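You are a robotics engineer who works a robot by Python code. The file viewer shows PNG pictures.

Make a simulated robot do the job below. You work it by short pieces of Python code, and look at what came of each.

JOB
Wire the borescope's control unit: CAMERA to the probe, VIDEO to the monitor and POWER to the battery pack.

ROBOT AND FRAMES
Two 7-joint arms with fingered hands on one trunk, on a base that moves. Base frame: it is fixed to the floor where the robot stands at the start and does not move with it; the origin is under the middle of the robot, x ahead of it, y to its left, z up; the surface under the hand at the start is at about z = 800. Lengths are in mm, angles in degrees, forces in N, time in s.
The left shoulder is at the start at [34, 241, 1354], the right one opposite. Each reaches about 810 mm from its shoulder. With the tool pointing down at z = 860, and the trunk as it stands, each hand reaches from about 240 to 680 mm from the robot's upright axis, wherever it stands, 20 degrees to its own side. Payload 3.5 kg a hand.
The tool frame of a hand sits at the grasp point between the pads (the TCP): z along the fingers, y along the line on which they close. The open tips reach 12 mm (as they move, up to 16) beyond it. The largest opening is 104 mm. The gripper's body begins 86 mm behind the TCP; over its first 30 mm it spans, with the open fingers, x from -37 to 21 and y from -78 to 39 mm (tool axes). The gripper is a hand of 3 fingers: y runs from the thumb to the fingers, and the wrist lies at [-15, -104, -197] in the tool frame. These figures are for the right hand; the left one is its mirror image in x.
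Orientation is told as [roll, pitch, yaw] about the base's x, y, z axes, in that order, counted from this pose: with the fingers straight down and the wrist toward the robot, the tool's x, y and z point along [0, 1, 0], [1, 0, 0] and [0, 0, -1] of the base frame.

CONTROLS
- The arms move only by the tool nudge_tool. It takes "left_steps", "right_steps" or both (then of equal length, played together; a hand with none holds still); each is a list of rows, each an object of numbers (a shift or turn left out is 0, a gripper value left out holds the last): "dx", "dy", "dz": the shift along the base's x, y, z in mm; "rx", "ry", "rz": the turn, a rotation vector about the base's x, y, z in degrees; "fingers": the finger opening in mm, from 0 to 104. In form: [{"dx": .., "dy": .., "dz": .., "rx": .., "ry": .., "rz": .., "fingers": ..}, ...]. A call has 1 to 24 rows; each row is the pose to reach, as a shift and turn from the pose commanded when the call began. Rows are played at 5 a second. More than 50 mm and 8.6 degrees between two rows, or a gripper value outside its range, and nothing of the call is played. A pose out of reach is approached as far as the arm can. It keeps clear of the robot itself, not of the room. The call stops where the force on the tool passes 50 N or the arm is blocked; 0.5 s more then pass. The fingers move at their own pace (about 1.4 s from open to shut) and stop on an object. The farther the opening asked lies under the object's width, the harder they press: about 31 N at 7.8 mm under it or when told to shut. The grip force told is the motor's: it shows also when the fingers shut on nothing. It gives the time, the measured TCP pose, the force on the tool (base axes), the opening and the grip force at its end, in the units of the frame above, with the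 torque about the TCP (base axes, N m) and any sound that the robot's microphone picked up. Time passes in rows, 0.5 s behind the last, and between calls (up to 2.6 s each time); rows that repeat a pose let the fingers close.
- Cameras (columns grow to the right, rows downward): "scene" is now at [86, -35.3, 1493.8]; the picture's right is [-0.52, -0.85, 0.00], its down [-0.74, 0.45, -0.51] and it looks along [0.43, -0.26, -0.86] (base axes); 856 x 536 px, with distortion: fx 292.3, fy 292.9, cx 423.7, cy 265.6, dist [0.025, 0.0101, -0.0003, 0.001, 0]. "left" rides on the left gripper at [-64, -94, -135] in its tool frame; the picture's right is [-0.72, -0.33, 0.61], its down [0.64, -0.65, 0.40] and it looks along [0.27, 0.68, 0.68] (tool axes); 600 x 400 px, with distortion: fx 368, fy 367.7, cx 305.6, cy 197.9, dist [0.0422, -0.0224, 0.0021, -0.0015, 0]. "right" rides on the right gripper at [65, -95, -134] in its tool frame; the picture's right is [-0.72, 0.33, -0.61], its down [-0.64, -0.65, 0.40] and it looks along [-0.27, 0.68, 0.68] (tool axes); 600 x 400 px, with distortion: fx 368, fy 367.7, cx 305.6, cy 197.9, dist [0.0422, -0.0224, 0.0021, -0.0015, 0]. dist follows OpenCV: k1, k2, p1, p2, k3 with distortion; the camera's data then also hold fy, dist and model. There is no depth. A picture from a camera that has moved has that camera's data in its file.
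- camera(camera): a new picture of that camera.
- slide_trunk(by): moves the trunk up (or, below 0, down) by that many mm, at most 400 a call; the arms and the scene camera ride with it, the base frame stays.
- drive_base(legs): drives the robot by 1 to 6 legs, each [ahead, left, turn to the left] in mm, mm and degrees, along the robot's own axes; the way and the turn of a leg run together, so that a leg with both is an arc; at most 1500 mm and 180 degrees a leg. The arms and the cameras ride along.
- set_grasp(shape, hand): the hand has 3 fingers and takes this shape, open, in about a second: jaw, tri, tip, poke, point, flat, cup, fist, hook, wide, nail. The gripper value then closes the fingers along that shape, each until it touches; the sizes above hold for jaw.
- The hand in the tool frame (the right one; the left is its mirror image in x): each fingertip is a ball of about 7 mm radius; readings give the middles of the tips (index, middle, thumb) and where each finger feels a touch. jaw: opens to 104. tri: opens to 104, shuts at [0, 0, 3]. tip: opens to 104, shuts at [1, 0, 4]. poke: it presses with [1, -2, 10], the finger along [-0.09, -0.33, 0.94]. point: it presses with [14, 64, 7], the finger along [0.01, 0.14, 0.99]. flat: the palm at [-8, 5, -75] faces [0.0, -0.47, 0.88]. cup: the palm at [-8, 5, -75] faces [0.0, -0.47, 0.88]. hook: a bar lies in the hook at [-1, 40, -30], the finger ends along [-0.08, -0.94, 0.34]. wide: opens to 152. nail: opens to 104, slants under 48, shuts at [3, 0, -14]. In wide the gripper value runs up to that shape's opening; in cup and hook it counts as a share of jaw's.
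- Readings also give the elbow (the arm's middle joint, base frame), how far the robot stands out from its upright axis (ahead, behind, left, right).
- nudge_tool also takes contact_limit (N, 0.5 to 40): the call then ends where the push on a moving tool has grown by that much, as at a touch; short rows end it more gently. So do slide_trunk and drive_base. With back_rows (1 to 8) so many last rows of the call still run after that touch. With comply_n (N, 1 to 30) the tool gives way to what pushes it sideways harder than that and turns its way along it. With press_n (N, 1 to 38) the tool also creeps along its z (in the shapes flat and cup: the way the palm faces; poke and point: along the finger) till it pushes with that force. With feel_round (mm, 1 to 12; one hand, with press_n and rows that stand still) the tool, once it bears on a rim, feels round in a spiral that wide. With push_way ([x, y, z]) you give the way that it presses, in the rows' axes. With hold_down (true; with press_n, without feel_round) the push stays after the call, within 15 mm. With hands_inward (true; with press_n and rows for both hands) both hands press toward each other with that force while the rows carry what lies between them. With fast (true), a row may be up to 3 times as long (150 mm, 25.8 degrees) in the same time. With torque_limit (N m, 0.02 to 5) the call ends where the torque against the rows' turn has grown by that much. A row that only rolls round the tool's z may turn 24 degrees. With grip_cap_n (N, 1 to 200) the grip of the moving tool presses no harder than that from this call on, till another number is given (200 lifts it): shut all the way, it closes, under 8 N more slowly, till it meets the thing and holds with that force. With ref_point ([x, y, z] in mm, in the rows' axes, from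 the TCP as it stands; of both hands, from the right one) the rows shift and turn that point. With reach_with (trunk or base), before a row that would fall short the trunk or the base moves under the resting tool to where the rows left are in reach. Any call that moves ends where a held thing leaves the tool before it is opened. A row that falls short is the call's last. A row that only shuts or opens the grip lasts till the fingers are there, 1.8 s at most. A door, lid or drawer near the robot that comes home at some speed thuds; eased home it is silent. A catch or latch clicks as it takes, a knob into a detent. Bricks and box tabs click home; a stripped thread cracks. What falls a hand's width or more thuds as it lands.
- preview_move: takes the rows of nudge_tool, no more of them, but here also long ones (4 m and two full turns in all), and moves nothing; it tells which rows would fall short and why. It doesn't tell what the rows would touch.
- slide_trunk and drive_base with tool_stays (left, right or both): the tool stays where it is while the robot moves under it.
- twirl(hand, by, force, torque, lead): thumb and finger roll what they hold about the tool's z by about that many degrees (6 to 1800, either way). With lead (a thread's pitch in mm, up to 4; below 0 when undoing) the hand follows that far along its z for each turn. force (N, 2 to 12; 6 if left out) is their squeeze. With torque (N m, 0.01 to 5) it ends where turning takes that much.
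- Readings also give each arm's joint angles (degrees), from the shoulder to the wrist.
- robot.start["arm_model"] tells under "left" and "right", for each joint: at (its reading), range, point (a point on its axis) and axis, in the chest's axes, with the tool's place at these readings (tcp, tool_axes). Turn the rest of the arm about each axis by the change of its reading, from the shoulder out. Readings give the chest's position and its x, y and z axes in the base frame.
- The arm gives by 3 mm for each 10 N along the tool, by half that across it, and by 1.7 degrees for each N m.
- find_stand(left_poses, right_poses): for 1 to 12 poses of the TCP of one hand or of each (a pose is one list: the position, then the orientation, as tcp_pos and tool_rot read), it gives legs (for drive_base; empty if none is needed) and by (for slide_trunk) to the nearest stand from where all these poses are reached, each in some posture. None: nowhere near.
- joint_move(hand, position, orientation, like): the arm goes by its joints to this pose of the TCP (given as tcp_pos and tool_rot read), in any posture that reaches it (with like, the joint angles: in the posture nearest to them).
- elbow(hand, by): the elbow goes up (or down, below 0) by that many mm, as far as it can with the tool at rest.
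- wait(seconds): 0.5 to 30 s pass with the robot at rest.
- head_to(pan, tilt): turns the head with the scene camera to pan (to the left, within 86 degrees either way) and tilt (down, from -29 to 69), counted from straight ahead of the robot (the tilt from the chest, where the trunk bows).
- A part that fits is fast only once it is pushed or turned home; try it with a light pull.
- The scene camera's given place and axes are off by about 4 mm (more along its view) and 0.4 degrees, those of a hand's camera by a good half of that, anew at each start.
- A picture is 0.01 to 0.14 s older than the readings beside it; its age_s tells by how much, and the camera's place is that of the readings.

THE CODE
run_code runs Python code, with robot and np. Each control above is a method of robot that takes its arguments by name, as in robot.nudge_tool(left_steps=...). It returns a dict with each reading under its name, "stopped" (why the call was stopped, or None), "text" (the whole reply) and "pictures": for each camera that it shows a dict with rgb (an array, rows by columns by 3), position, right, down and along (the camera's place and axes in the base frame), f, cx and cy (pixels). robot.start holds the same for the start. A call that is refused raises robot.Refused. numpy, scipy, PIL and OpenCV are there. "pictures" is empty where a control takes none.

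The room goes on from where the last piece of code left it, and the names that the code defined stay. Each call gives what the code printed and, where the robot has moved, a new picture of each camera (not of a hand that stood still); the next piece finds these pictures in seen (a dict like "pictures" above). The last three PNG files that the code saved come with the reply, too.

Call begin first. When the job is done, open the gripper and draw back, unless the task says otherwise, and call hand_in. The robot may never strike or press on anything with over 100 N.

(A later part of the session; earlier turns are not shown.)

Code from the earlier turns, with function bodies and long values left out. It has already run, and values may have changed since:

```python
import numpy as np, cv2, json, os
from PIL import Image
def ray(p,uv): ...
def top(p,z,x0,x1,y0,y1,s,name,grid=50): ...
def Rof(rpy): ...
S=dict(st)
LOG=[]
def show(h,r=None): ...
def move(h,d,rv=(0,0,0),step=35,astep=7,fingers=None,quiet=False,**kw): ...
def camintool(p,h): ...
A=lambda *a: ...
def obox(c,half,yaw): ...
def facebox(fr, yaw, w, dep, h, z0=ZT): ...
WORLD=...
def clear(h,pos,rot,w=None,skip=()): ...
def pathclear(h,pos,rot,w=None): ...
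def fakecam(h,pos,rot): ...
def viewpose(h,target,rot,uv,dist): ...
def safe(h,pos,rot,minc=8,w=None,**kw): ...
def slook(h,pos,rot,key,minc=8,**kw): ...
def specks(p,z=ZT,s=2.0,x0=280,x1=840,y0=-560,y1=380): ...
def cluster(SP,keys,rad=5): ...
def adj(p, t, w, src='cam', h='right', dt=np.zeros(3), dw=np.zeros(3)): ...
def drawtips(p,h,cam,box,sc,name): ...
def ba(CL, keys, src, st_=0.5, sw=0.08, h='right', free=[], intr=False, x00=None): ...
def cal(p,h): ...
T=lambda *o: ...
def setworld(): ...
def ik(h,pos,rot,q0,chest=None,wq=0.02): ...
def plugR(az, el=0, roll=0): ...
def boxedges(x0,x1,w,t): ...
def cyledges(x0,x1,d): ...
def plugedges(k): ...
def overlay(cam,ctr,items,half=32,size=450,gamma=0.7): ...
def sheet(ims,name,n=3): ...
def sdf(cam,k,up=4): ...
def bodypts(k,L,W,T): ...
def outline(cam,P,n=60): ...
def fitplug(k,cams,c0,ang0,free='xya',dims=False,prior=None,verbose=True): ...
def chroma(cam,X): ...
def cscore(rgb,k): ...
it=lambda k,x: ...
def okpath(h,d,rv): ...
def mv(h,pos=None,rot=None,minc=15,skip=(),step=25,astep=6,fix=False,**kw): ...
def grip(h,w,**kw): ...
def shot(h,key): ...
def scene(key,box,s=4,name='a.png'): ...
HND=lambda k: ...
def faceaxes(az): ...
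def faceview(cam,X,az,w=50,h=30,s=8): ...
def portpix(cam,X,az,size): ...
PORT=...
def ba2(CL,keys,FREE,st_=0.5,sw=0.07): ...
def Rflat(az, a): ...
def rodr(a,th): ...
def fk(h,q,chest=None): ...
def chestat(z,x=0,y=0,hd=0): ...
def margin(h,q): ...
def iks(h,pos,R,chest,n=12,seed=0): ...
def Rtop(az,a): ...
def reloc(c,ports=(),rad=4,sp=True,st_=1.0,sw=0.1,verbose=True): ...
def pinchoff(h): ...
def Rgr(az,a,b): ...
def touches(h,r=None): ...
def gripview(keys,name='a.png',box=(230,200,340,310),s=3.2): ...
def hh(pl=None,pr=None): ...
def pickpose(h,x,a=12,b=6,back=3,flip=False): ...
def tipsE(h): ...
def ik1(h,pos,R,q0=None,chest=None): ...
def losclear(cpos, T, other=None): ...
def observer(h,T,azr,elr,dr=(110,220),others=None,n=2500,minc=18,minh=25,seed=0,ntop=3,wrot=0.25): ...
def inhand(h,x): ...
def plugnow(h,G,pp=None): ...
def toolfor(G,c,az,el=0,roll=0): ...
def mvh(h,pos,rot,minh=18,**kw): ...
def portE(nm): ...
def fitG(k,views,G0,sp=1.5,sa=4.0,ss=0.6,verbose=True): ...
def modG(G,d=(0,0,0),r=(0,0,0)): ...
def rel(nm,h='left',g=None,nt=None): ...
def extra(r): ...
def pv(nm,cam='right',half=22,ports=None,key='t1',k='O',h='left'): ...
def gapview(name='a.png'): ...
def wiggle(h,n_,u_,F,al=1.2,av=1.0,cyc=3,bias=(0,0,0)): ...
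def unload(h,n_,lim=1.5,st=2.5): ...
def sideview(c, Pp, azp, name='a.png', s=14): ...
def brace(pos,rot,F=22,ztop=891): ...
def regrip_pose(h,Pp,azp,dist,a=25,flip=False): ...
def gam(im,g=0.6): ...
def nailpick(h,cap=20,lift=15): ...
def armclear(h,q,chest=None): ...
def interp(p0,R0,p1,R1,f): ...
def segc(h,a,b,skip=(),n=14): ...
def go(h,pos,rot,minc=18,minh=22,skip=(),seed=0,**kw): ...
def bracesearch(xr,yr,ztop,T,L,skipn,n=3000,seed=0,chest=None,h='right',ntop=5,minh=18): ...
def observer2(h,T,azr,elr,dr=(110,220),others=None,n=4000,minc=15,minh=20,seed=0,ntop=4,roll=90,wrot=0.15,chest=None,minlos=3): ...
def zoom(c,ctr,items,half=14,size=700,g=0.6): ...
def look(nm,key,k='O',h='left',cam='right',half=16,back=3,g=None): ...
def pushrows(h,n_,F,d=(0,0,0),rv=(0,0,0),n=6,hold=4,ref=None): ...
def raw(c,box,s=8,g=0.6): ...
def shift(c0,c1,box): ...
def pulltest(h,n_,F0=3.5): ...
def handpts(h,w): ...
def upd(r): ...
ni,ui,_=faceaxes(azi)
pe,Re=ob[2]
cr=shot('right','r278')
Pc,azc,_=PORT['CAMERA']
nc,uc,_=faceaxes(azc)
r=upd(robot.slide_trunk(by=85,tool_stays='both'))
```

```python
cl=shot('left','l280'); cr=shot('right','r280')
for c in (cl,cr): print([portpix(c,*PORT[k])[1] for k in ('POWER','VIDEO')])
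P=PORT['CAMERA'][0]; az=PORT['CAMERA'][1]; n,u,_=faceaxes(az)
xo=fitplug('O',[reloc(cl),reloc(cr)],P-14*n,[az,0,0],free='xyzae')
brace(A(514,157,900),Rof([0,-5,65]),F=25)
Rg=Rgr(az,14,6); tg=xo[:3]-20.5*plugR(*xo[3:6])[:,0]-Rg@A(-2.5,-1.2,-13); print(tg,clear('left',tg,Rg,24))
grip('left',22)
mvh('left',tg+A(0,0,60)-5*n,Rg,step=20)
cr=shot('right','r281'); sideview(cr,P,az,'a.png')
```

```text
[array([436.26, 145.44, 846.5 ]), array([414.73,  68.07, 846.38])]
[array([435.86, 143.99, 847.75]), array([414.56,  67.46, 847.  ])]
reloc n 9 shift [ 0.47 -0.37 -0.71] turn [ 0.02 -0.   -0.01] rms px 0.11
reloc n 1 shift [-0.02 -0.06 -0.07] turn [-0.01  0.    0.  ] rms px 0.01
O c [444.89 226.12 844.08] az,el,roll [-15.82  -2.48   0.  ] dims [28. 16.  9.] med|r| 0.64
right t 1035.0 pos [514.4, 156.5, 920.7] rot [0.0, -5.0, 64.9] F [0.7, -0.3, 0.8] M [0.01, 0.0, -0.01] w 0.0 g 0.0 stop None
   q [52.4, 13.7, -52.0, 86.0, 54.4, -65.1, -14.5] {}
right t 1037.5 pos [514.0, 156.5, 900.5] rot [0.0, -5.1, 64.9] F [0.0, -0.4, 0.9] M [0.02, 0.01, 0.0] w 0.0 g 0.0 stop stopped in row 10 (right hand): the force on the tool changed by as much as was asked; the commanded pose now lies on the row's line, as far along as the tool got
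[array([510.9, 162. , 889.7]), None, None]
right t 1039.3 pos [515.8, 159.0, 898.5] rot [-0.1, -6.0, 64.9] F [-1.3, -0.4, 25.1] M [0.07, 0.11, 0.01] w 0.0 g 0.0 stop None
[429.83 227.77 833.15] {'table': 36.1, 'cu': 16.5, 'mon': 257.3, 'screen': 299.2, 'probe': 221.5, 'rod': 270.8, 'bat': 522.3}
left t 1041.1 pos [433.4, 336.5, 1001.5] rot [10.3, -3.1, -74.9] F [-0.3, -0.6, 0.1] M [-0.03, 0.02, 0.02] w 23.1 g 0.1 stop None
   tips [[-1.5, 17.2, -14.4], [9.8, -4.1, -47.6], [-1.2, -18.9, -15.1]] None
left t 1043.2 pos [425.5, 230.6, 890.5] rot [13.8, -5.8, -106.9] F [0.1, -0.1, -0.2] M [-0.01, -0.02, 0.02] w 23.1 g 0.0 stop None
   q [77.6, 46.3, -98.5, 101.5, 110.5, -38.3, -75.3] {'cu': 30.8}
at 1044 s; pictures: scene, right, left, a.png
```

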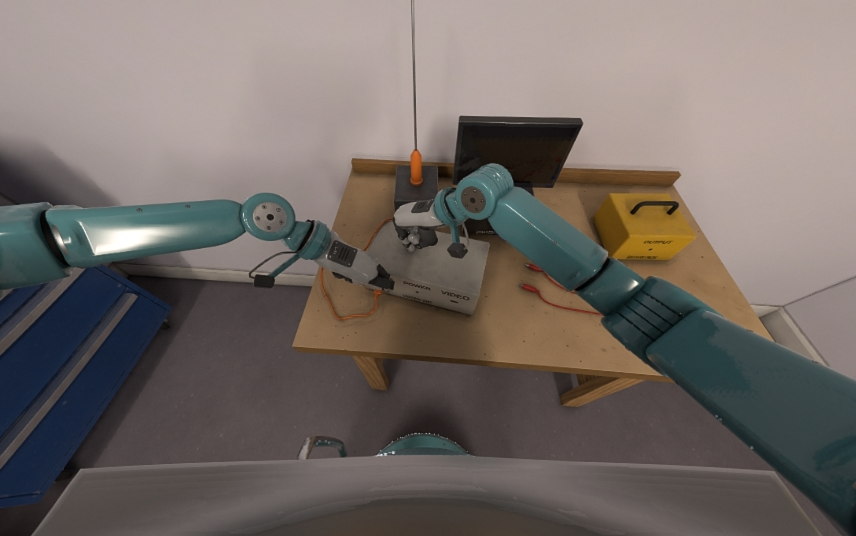

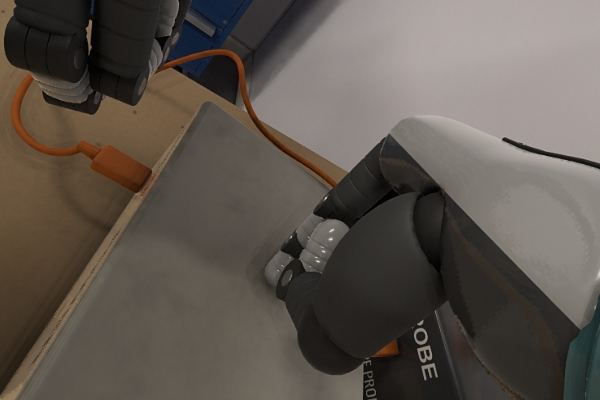

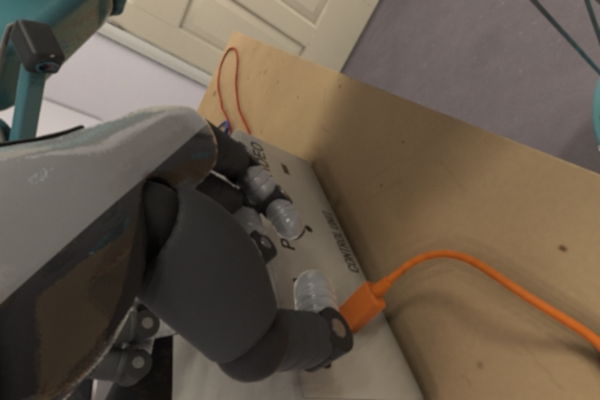

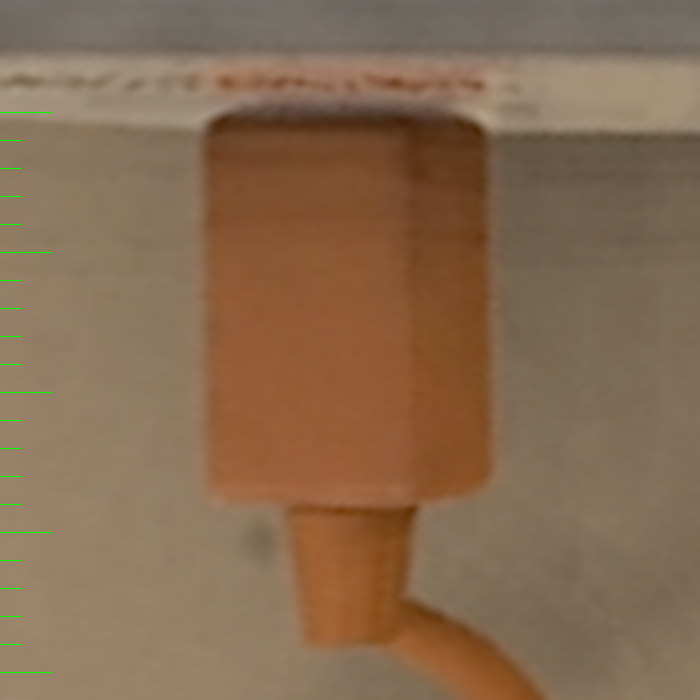

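```python
z0=sideview(cr,P,az,None)
mvh('left',tg+A(0,0,0.8),Rg,step=5,skip=('cu',),contact_limit=3)
grip('left',0,grip_cap_n=8); print(touches('left'))
grip('left',0,grip_cap_n=32); print(touches('left'))
cr=shot('right','r282'); z1=sideview(cr,P,az,None); cl=shot('left','l282')
sheet([z0,z1],'a.png',2)
```

```text
left t 1047.5 pos [429.5, 228.0, 834.9] rot [14.3, -5.7, -106.8] F [0.1, -0.1, -0.3] M [-0.03, 0.02, 0.01] w 23.1 g 0.2 stop None
   q [70.8, 42.1, -98.8, 93.9, 111.0, -34.8, -82.4] {'table': 37.0}
left t 1049.4 pos [429.7, 228.4, 834.9] rot [14.3, -5.8, -106.8] F [-0.4, 0.9, 0.0] M [0.01, 0.0, 0.02] w 0.0 g 3.6 stop None
   tips [[-5.3, 5.3, -12.7], [9.0, -4.5, -54.0], [-3.5, -10.8, -15.6]] [[-1.9, 0.5, -9.5], None, [-0.8, -6.0, -10.2]]
[array([425.8, 230. , 843.6]), None, array([428.6, 236. , 843.9])]
left t 1050.5 pos [428.8, 227.6, 833.9] rot [14.2, -5.8, -106.8] F [-1.7, 0.5, 0.0] M [0.0, 0.01, 0.0] w 0.0 g 14.5 stop None
   tips [[-4.2, 5.3, -12.9], [8.9, -2.2, -57.9], [-3.5, -10.8, -15.6]] [[-0.8, -1.4, -8.5], None, [-1.4, -6.4, -10.1]]
[array([426.7, 230.5, 841.8]), None, array([427.2, 235.7, 842.7])]
at 1052 s; pictures: scene, right, left, a.png
```

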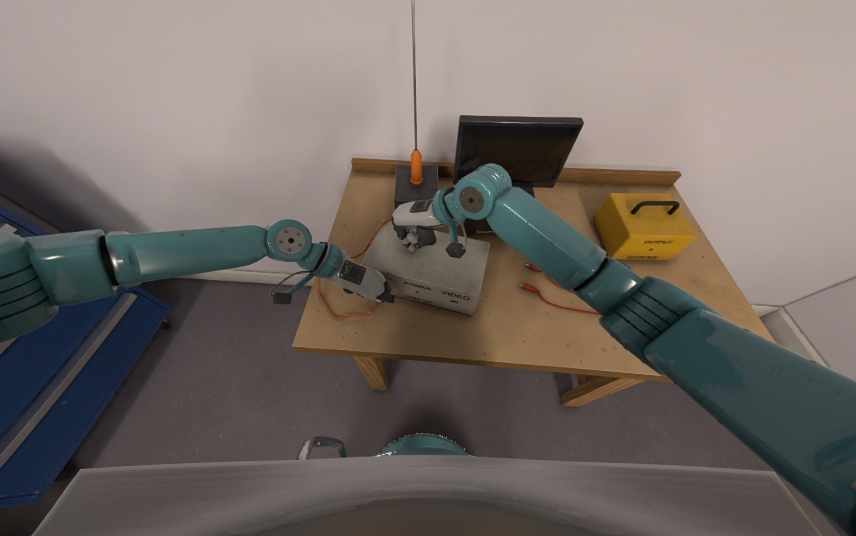

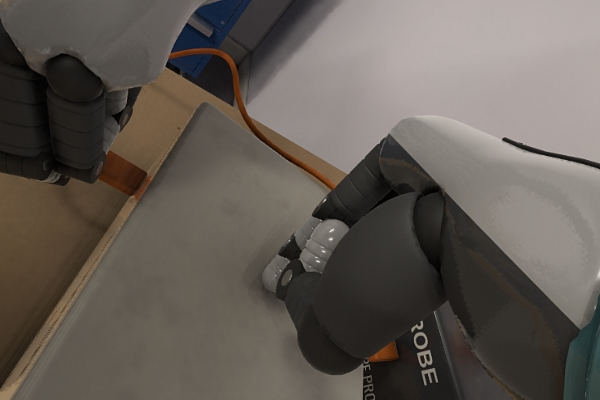

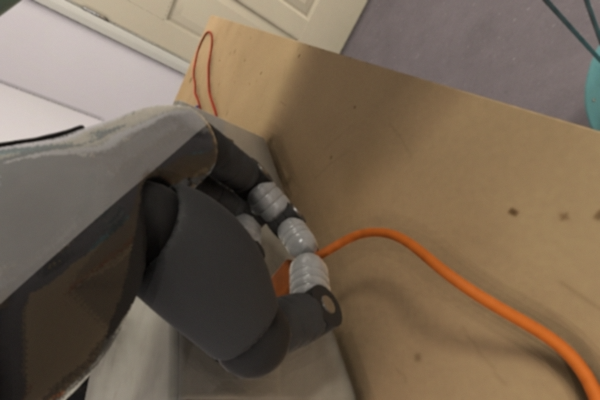

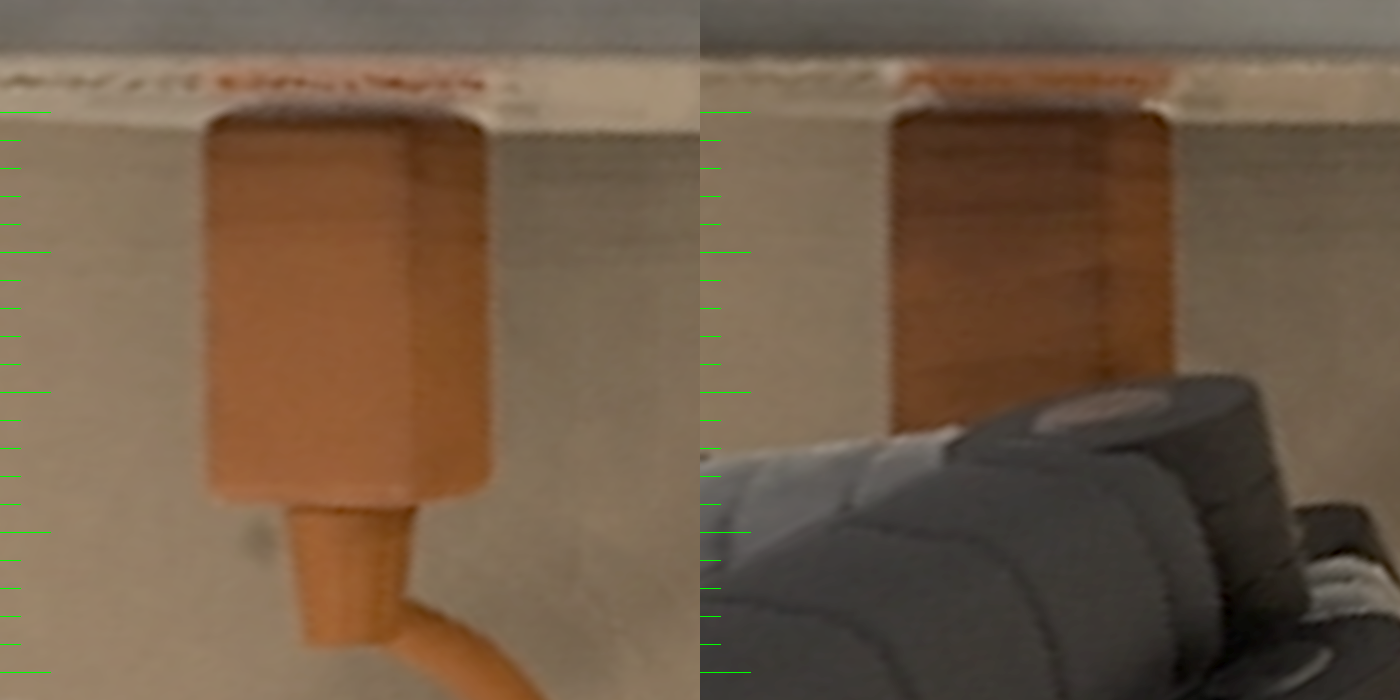

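```python
ims=[z0]
r=pushrows('left',n,8,d=(0,0,-1)); print(touches('left'))
for F in (18,28):
    r=wiggle('left',n,u,F,al=0.9,av=0.9,cyc=2); print(touches('left'))
    cr=shot('right','r283'); ims.append(sideview(cr,P,az,None))
sheet([i[:400] for i in ims],'a.png',2) if False else Image.fromarray(np.vstack([i[:330] for i in ims])).save('a.png')
```

```text
left t 1053.9 pos [430.0, 227.5, 833.1] rot [14.0, -5.8, -106.9] F [-7.0, 3.1, -0.6] M [-0.02, 0.03, 0.03] w 0.0 g 31.3 stop None
   | stops so far: 1
[array([425.7, 229.8, 842.4]), None, array([427.6, 234.4, 842.5])]
left t 1057.5 pos [433.0, 225.4, 831.1] rot [13.8, -5.7, -107.3] F [-16.2, 6.2, -0.3] M [-0.03, -0.1, 0.01] w 0.0 g 30.7 stop None
   | stops so far: 1
[array([429.1, 228.2, 840.4]), None, array([428.1, 232.7, 840.6])]
left t 1061.5 pos [432.0, 225.0, 830.3] rot [13.3, -5.7, -107.5] F [-26.6, 8.0, -0.1] M [-0.04, -0.17, -0.05] w 0.0 g 29.5 stop None
   | stops so far: 1
[array([429.1, 226.1, 838.9]), None, array([426.3, 232.8, 839.2])]
at 1062 s; pictures: scene, left, a.png
```

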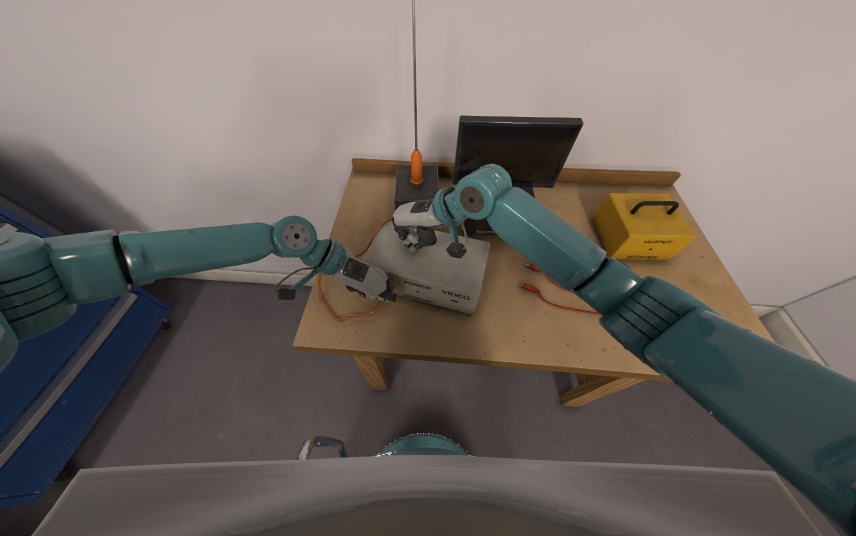

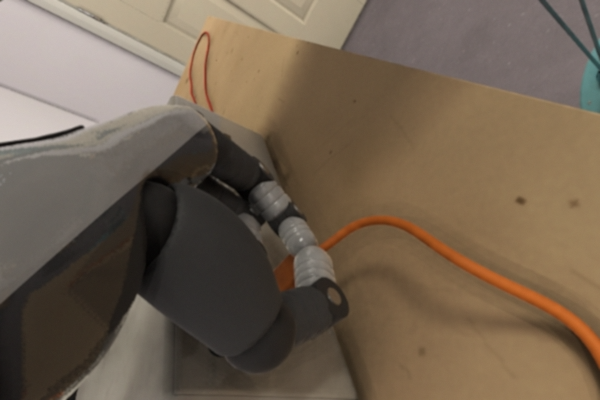

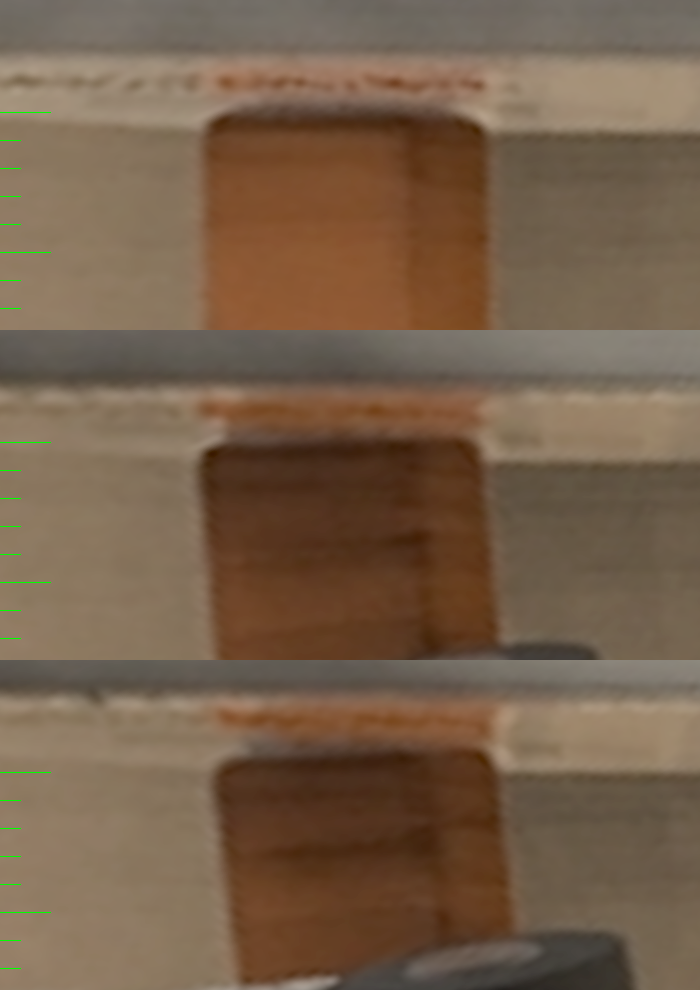

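```python
r=pushrows('left',n,10,d=-2.2*u+A(0,0,2.5),n=8,hold=6); print(touches('left'))
unload('left',n)
cr=shot('right','r284'); z1=sideview(cr,P,az,None)
grip('left',22); move('left',-4*n+A(0,0,55),step=6,contact_limit=4)
cr=shot('right','r285'); z2=sideview(cr,P,az,None)
sheet([z1,z2],'a.png',2)
```

```text
left t 1065.0 pos [432.4, 225.4, 833.8] rot [13.8, -5.7, -107.3] F [-10.4, -0.2, -0.6] M [0.03, 0.01, -0.07] w 0.0 g 31.2 stop None
   | stops so far: 1
[array([429.4, 226.4, 842.6]), None, array([427.7, 232.1, 842.9])]
left t 1067.1 pos [431.8, 228.3, 835.2] rot [14.1, -5.8, -107.1] F [-0.7, -2.5, 0.8] M [0.08, 0.09, -0.08] w 0.0 g 31.0 stop None
left t 1069.2 pos [432.5, 228.9, 836.8] rot [14.3, -5.7, -106.9] F [-0.2, -0.1, 0.1] M [-0.01, 0.02, 0.04] w 23.7 g 0.0 stop None
   tips [[-1.3, 19.2, -13.6], [8.3, -3.9, -47.3], [-2.1, -19.0, -15.0]] None
left t 1071.9 pos [428.4, 229.4, 891.5] rot [14.4, -5.7, -106.9] F [0.0, -0.5, 0.0] M [-0.01, -0.03, -0.04] w 23.7 g 0.0 stop None
at 1072 s; pictures: scene, left, a.png
```

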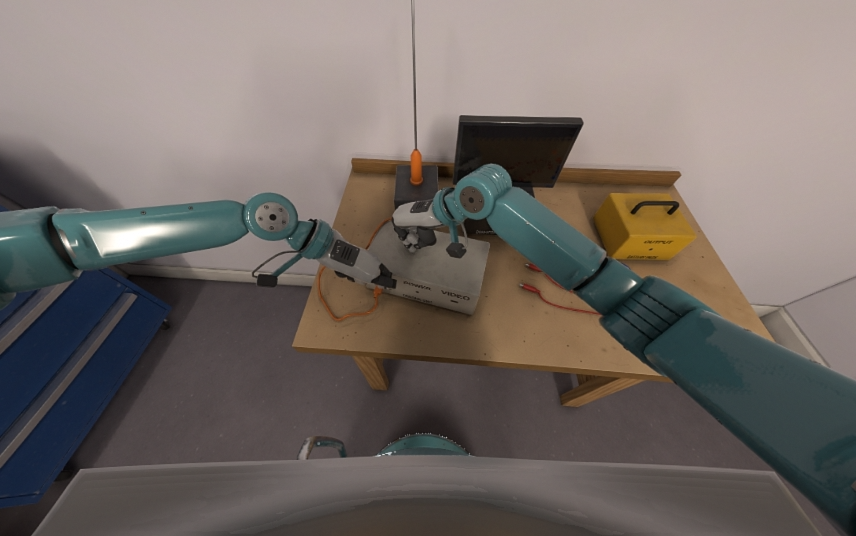

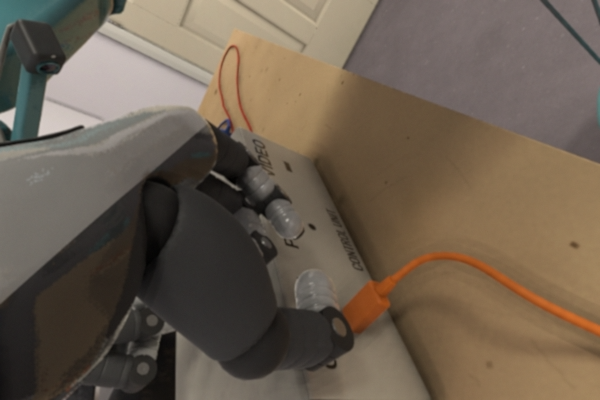

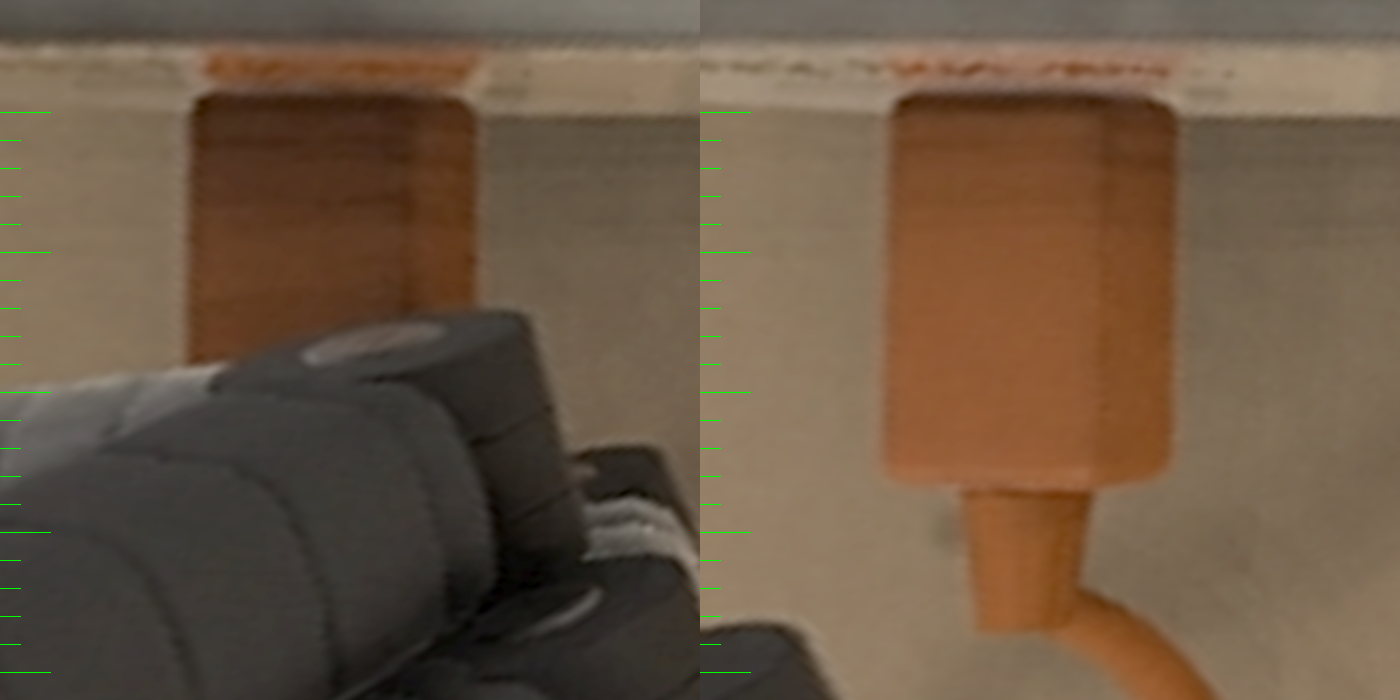

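```python
z0=z2
move('left',4*n-A(0,0,55)-1.5*n,step=6,contact_limit=3)
grip('left',0,grip_cap_n=32); print(touches('left'))
ims=[z0]
r=pushrows('left',n,10,d=-0.5*u)
for F,b in ((18,A(0,0,0.7)-0.5*u),(26,A(0,0,0.7)-0.7*u)):
    r=wiggle('left',n,u,F,al=0.8,av=0.8,cyc=2,bias=b); print(touches('left'), np.array(S['left_wrist_force'])@u)
    cr=shot('right','r286'); ims.append(sideview(cr,P,az,None))
Image.fromarray(np.vstack([i[:330] for i in ims])).save('a.png')
```

```text
left t 1075.2 pos [429.8, 230.0, 835.5] rot [14.2, -5.6, -106.9] F [0.2, 0.3, -0.6] M [0.0, -0.03, 0.0] w 23.7 g 0.1 stop None
left t 1077.7 pos [429.5, 230.0, 835.0] rot [14.1, -5.7, -107.0] F [-3.5, -1.2, -0.2] M [0.01, 0.05, 0.02] w 0.1 g 31.0 stop None
   tips [[-3.8, 5.3, -13.3], [8.0, -3.6, -58.0], [-3.3, -9.1, -15.0]] [[-2.4, -0.4, -10.0], None, [-1.7, -5.5, -11.6]]
[array([425.3, 232.6, 844. ]), None, array([427.1, 237.6, 845.2])]
left t 1079.9 pos [430.8, 229.4, 835.4] rot [14.0, -5.7, -107.0] F [-9.4, 0.7, -0.1] M [0.0, -0.03, 0.03] w 0.1 g 30.7 stop None
   | stops so far: 1
left t 1083.2 pos [430.9, 228.1, 836.1] rot [13.6, -5.7, -107.1] F [-17.9, 2.6, -1.0] M [0.0, -0.13, 0.08] w 0.1 g 31.0 stop None
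   | stops so far: 1
[array([426.8, 229.3, 846.9]), None, array([427.5, 234.1, 846.9])] 2.278127753458377
left t 1087.3 pos [433.1, 227.7, 833.3] rot [13.3, -5.8, -107.4] F [-26.7, 3.3, -0.2] M [-0.07, -0.22, 0.06] w 0.1 g 31.4 stop None
   | stops so far: 1
[array([428.9, 229.7, 843.4]), None, array([428.8, 234.3, 845.1])] 3.9552841457010017
at 1089 s; pictures: scene, right, left, a.png
```

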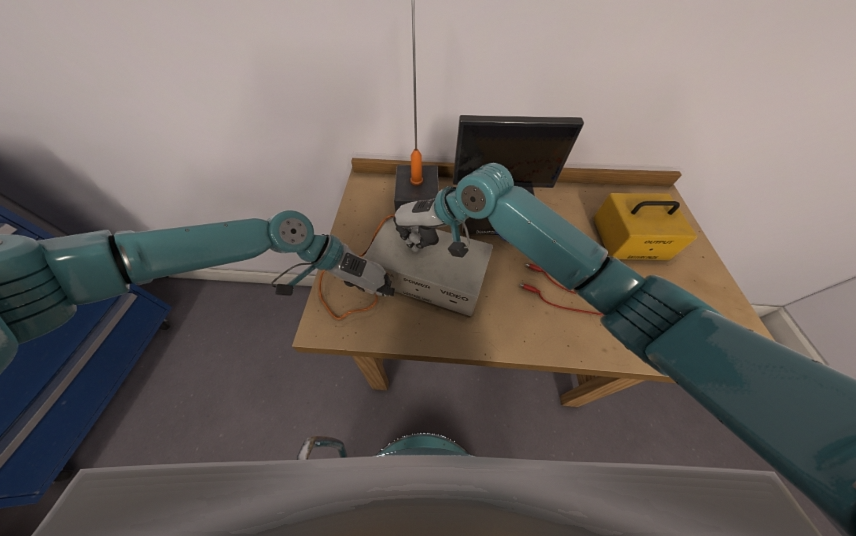

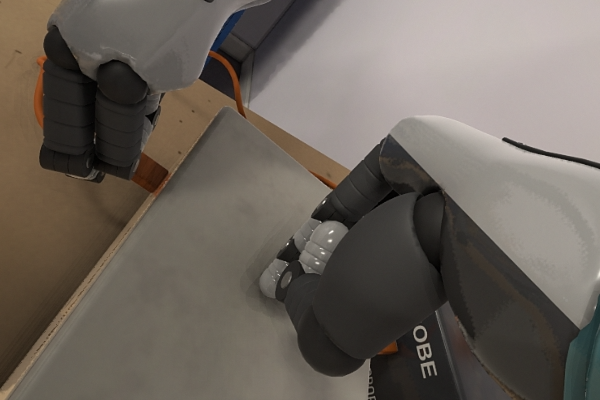

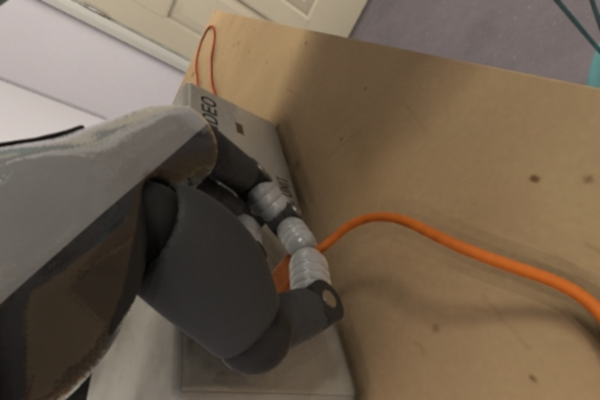

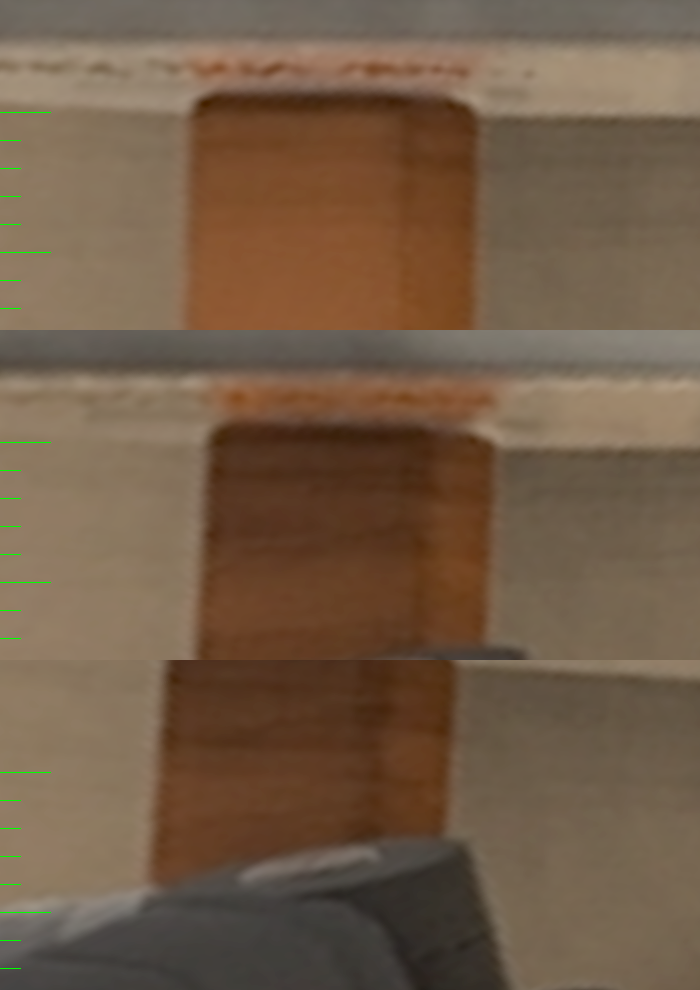

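```python
unload('left',n)
grip('left',24); move('left',-6*n+A(0,0,60),step=6,contact_limit=4)
cr=shot('right','r287'); sideview(cr,P+8*n,az-3,'a.png')
move('right',[0,0,45],step=8)
go('left',A(425,290,975),Rof([10,-3,-80]))
go('right',A(470,70,990),Rof([-10,-10,55]))
cl=reloc(shot('left','l288')); cr=reloc(shot('right','r288'))
for c in (cl,cr): print([portpix(c,*PORT[k])[1:] for k in ('POWER','VIDEO')])
top(cl,891,380,640,-30,300,3,'b.png')
```

```text
left t 1093.9 pos [444.0, 228.8, 837.9] rot [14.3, -5.7, -106.6] F [0.7, 3.5, 0.8] M [-0.07, 0.07, 0.04] w 0.1 g 30.6 stop None
left t 1096.7 pos [443.0, 228.2, 837.2] rot [14.2, -5.7, -106.9] F [-0.1, -0.8, -0.1] M [-0.01, -0.06, 0.04] w 26.5 g 0.0 stop None
   tips [[-1.9, 20.0, -14.4], [8.5, -4.2, -47.3], [-2.2, -19.9, -14.8]] None
left t 1100.8 pos [437.4, 229.7, 897.1] rot [14.2, -5.7, -106.9] F [0.4, -0.6, 0.1] M [-0.01, 0.02, 0.01] w 26.5 g 0.1 stop None
right t 1104.5 pos [513.1, 156.7, 926.5] rot [0.0, -5.0, 65.1] F [-0.1, 0.2, 0.1] M [0.03, -0.01, 0.0] w 0.0 g 0.0 stop None
left t 1106.7 pos [425.4, 291.1, 973.8] rot [9.8, -3.3, -80.1] F [0.7, 0.2, 0.7] M [0.01, 0.01, -0.01] w 26.5 g 0.1 stop None
   q [89.3, 61.2, -98.7, 119.8, 89.6, -38.7, -28.9] {'cu': 22.5}
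right t 1108.1 pos [471.4, 69.3, 988.8] rot [-10.0, -10.2, 55.0] F [0.0, -0.9, -0.8] M [0.01, 0.02, 0.01] w 0.0 g 0.1 stop None
   q [44.4, 31.2, -45.6, 121.0, 40.6, -72.4, 5.0] {'cu': 23.9}
reloc n 8 shift [ 0.61 -0.2  -0.23] turn [ 0.01 -0.01  0.01] rms px 0.08
reloc n 3 shift [ 0.08 -0.16 -0.14] turn [-0.01 -0.   -0.01] rms px 0.05
[(array([437.33, 149.29, 853.5 ]), 26.569726943969727), (array([416.  ,  72.64, 851.88]), 26.919435501098633)]
[(array([438.94, 155.08, 846.75]), 10.144689559936523), (array([414.83,  68.43, 837.88]), 3.1952733993530273)]
at 1109 s; pictures: scene, right, left, a.png, b.png
```

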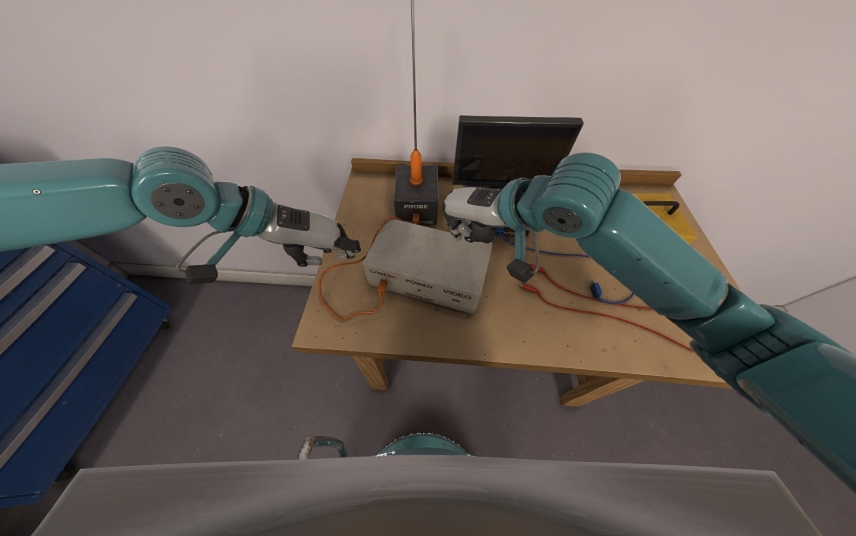

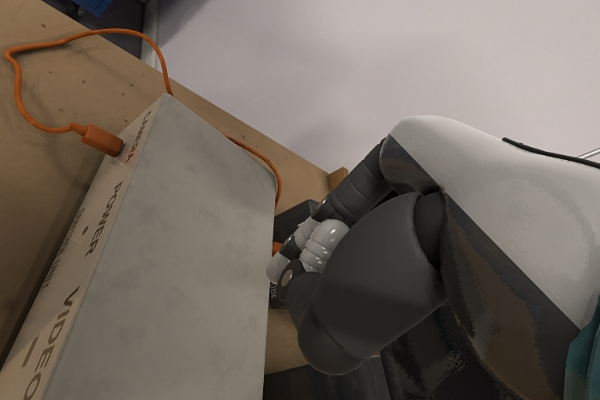

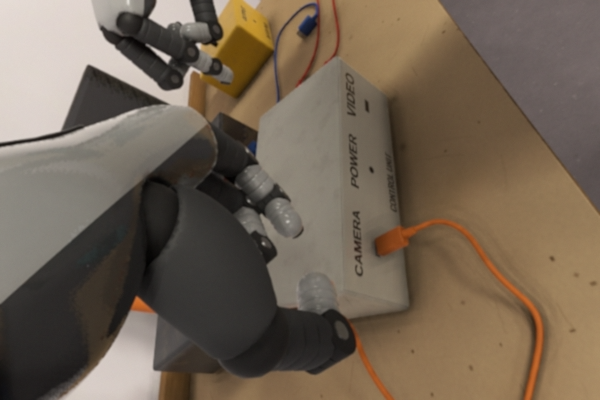

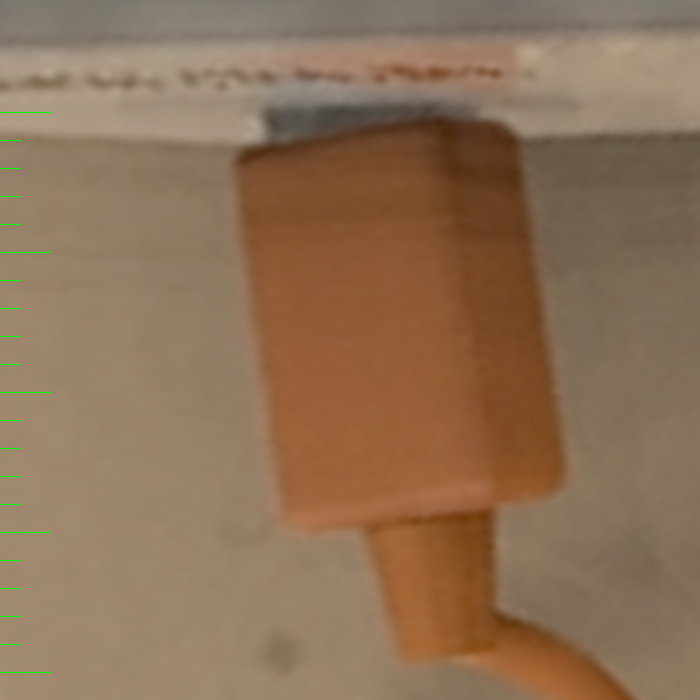

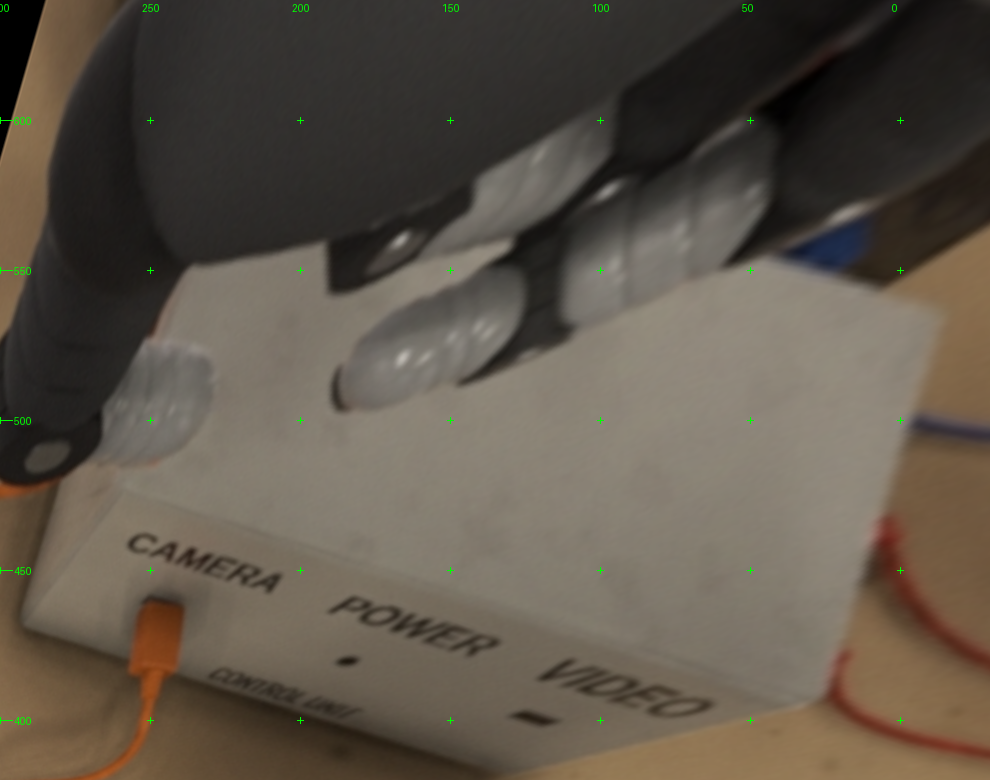

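```python
def atz(c,uv,z=845.5):
    o,v=ray(c,uv); return o+v*(z-o[2])/v[2]
def findport(c,nm,guess,azg):
    uv,X,sc=portpix(c,guess,azg,PORT[nm][2]); return atz(c,uv),uv,sc
g={'POWER':A(443,144,845.5),'VIDEO':A(418,68,845.5)}
res={}
for k in g:
    o=[findport(c,k,g[k],-18) for c in (cl,cr)]; print(k,[(a.round(1),round(s)) for a,b,s in o]); res[k]=o[0][0]
d=res['POWER']-res['VIDEO']; print(np.linalg.norm(d),np.degrees(np.arctan2(d[1],d[0]))-90)
top(cr,891,380,640,-30,300,3,'b.png')
```

```text
POWER [(array([441.9, 140.8, 845.5]), 32), (array([442.1, 141.2, 845.5]), 30)]
VIDEO [(array([418.5,  64.5, 845.5]), 27), (array([418.6,  64.4, 845.5]), 24)]
79.78290631380574 -17.04278294490888
at 1109 s; pictures: b.png
```

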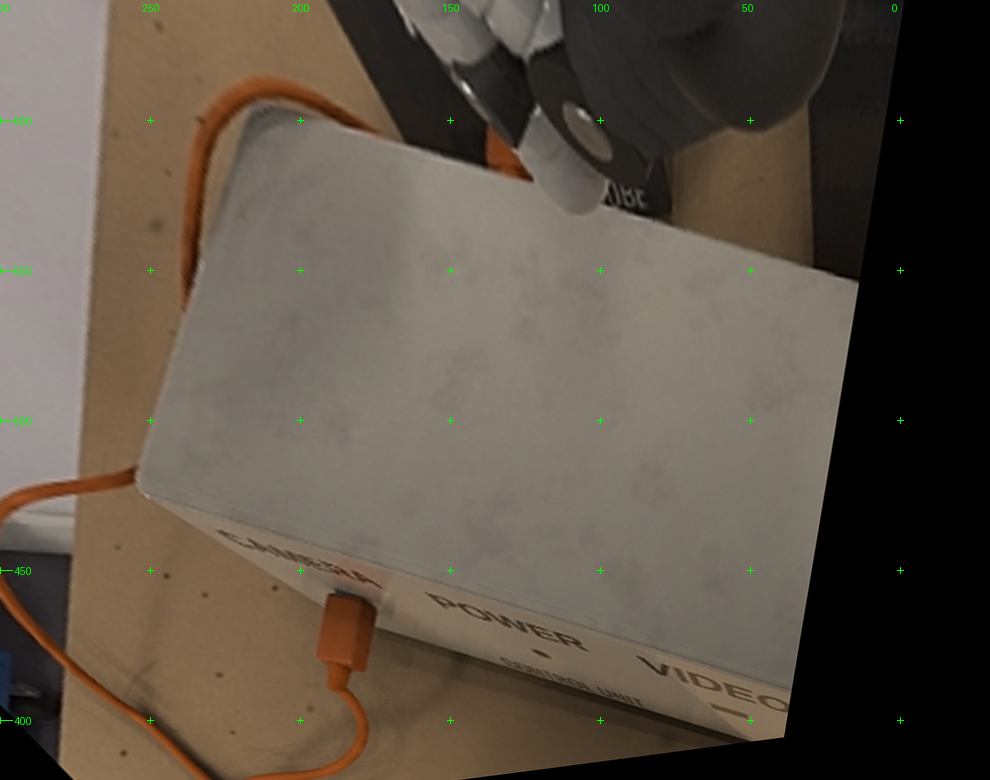

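```python
def setCU(Pw,Pv):
    d=Pw-Pv; a=np.degrees(np.arctan2(d[1],d[0]))-90; n_,u_,_=faceaxes(a)
    PORT['POWER']=(Pw.copy(),a,PORT['POWER'][2]); PORT['VIDEO']=(Pw+80*u_,a,PORT['VIDEO'][2]); PORT['CAMERA']=(Pw-80*u_,a,PORT['CAMERA'][2])
    WORLD['cu']=(Pw+69*n_,A(69.5,122.5,45),plugR(a))
setCU(A(442.0,141.0,845.5),A(418.5,64.5,845.5)); P,az,_=PORT['CAMERA']; n,u,_=faceaxes(az); print(P,az)
xo=fitplug('O',[cl,cr],P-16*n,[az+7,0,0],free='xyzae')
brace(A(519,150,900),Rof([0,-5,63.5]),F=18)
Rg=Rgr(az+3,16,6); tg=xo[:3]-7*plugR(*xo[3:6])[:,0]-Rg@A(-1.5,-1.2,-10.5); print(tg,clear('left',tg,Rg,26))
mvh('left',tg+A(0,0,60)-5*n,Rg,step=20)
cr=shot('right','r289'); z0=sideview(cr,P,az,None)
mvh('left',tg,Rg,step=5,skip=('cu',),contact_limit=3)
grip('left',0,grip_cap_n=6); print(touches('left'))
grip('left',0,grip_cap_n=28); print(touches('left'))
cr=shot('right','r290'); z1=sideview(cr,P,az,None)
sheet([z0,z1],'a.png',2)
```

```text
[465.49 217.47 845.5 ] -17.076410284861623
O c [449.87 219.63 845.16] az,el,roll [-8.51 -2.55  0.  ] dims [28. 16.  9.] med|r| 0.6
right t 1111.2 pos [518.0, 149.6, 922.3] rot [0.0, -4.7, 63.2] F [0.0, -0.4, 0.2] M [0.01, 0.06, -0.01] w 0.0 g 0.0 stop None
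   q [52.3, 14.4, -51.6, 86.1, 53.7, -65.1, -13.3] {}
right t 1113.7 pos [518.6, 150.2, 899.7] rot [-0.1, -4.8, 63.2] F [0.2, -1.2, 1.2] M [-0.04, 0.05, 0.02] w 0.0 g 0.0 stop stopped in row 10 (right hand): the force on the tool changed by as much as was asked; the commanded pose now lies on the row's line, as far along as the tool got
[array([516.4, 156.1, 889.6]), None, None]
right t 1115.8 pos [520.1, 150.7, 899.4] rot [-0.2, -5.6, 63.2] F [-3.1, -1.6, 19.1] M [0.08, 0.08, 0.01] w 0.0 g 0.1 stop None
[446.55 217.4  835.97] {'table': 38.7, 'cu': 7.1, 'mon': 238.5, 'screen': 280.4, 'probe': 208.5, 'rod': 256.6, 'bat': 508.6}
left t 1118.3 pos [446.2, 220.9, 894.9] rot [16.1, -5.7, -105.6] F [0.4, -1.0, 0.4] M [0.02, 0.01, -0.02] w 26.5 g 0.1 stop None
   q [75.0, 44.3, -94.0, 99.3, 106.4, -38.6, -73.1] {'cu': 25.6}
left t 1122.5 pos [446.0, 215.9, 835.0] rot [16.1, -5.7, -105.6] F [-0.8, 0.8, 0.3] M [0.05, 0.02, 0.01] w 26.5 g 0.0 stop None
   q [68.4, 40.2, -94.6, 91.6, 107.3, -35.1, -80.4] {'table': 38.7}
left t 1124.3 pos [445.9, 216.7, 836.0] rot [16.2, -5.7, -105.7] F [1.0, 2.3, 0.1] M [0.04, 0.0, -0.01] w 10.1 g 5.7 stop None
   tips [[-3.9, 9.6, -12.3], [9.0, -4.2, -53.2], [-3.2, -17.0, -13.6]] [[-4.6, 6.0, -12.9], None, [0.3, -12.1, -9.2]]
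[array([436.9, 214.2, 847.6]), None, array([447.2, 229.8, 843.7])]
left t 1125.2 pos [445.6, 216.8, 836.1] rot [16.2, -5.7, -105.7] F [1.2, 3.8, 0.8] M [0.06, -0.04, 0.04] w 7.4 g 28.3 stop None
   tips [[-3.0, 10.6, -12.5], [8.6, -2.3, -57.8], [-3.1, -16.0, -14.6]] [[-1.4, 5.9, -9.3], None, [0.9, -11.0, -7.4]]
[array([440.4, 213. , 845.2]), None, array([447.6, 228.4, 842.3])]
at 1126 s; pictures: scene, right, left, a.png
```

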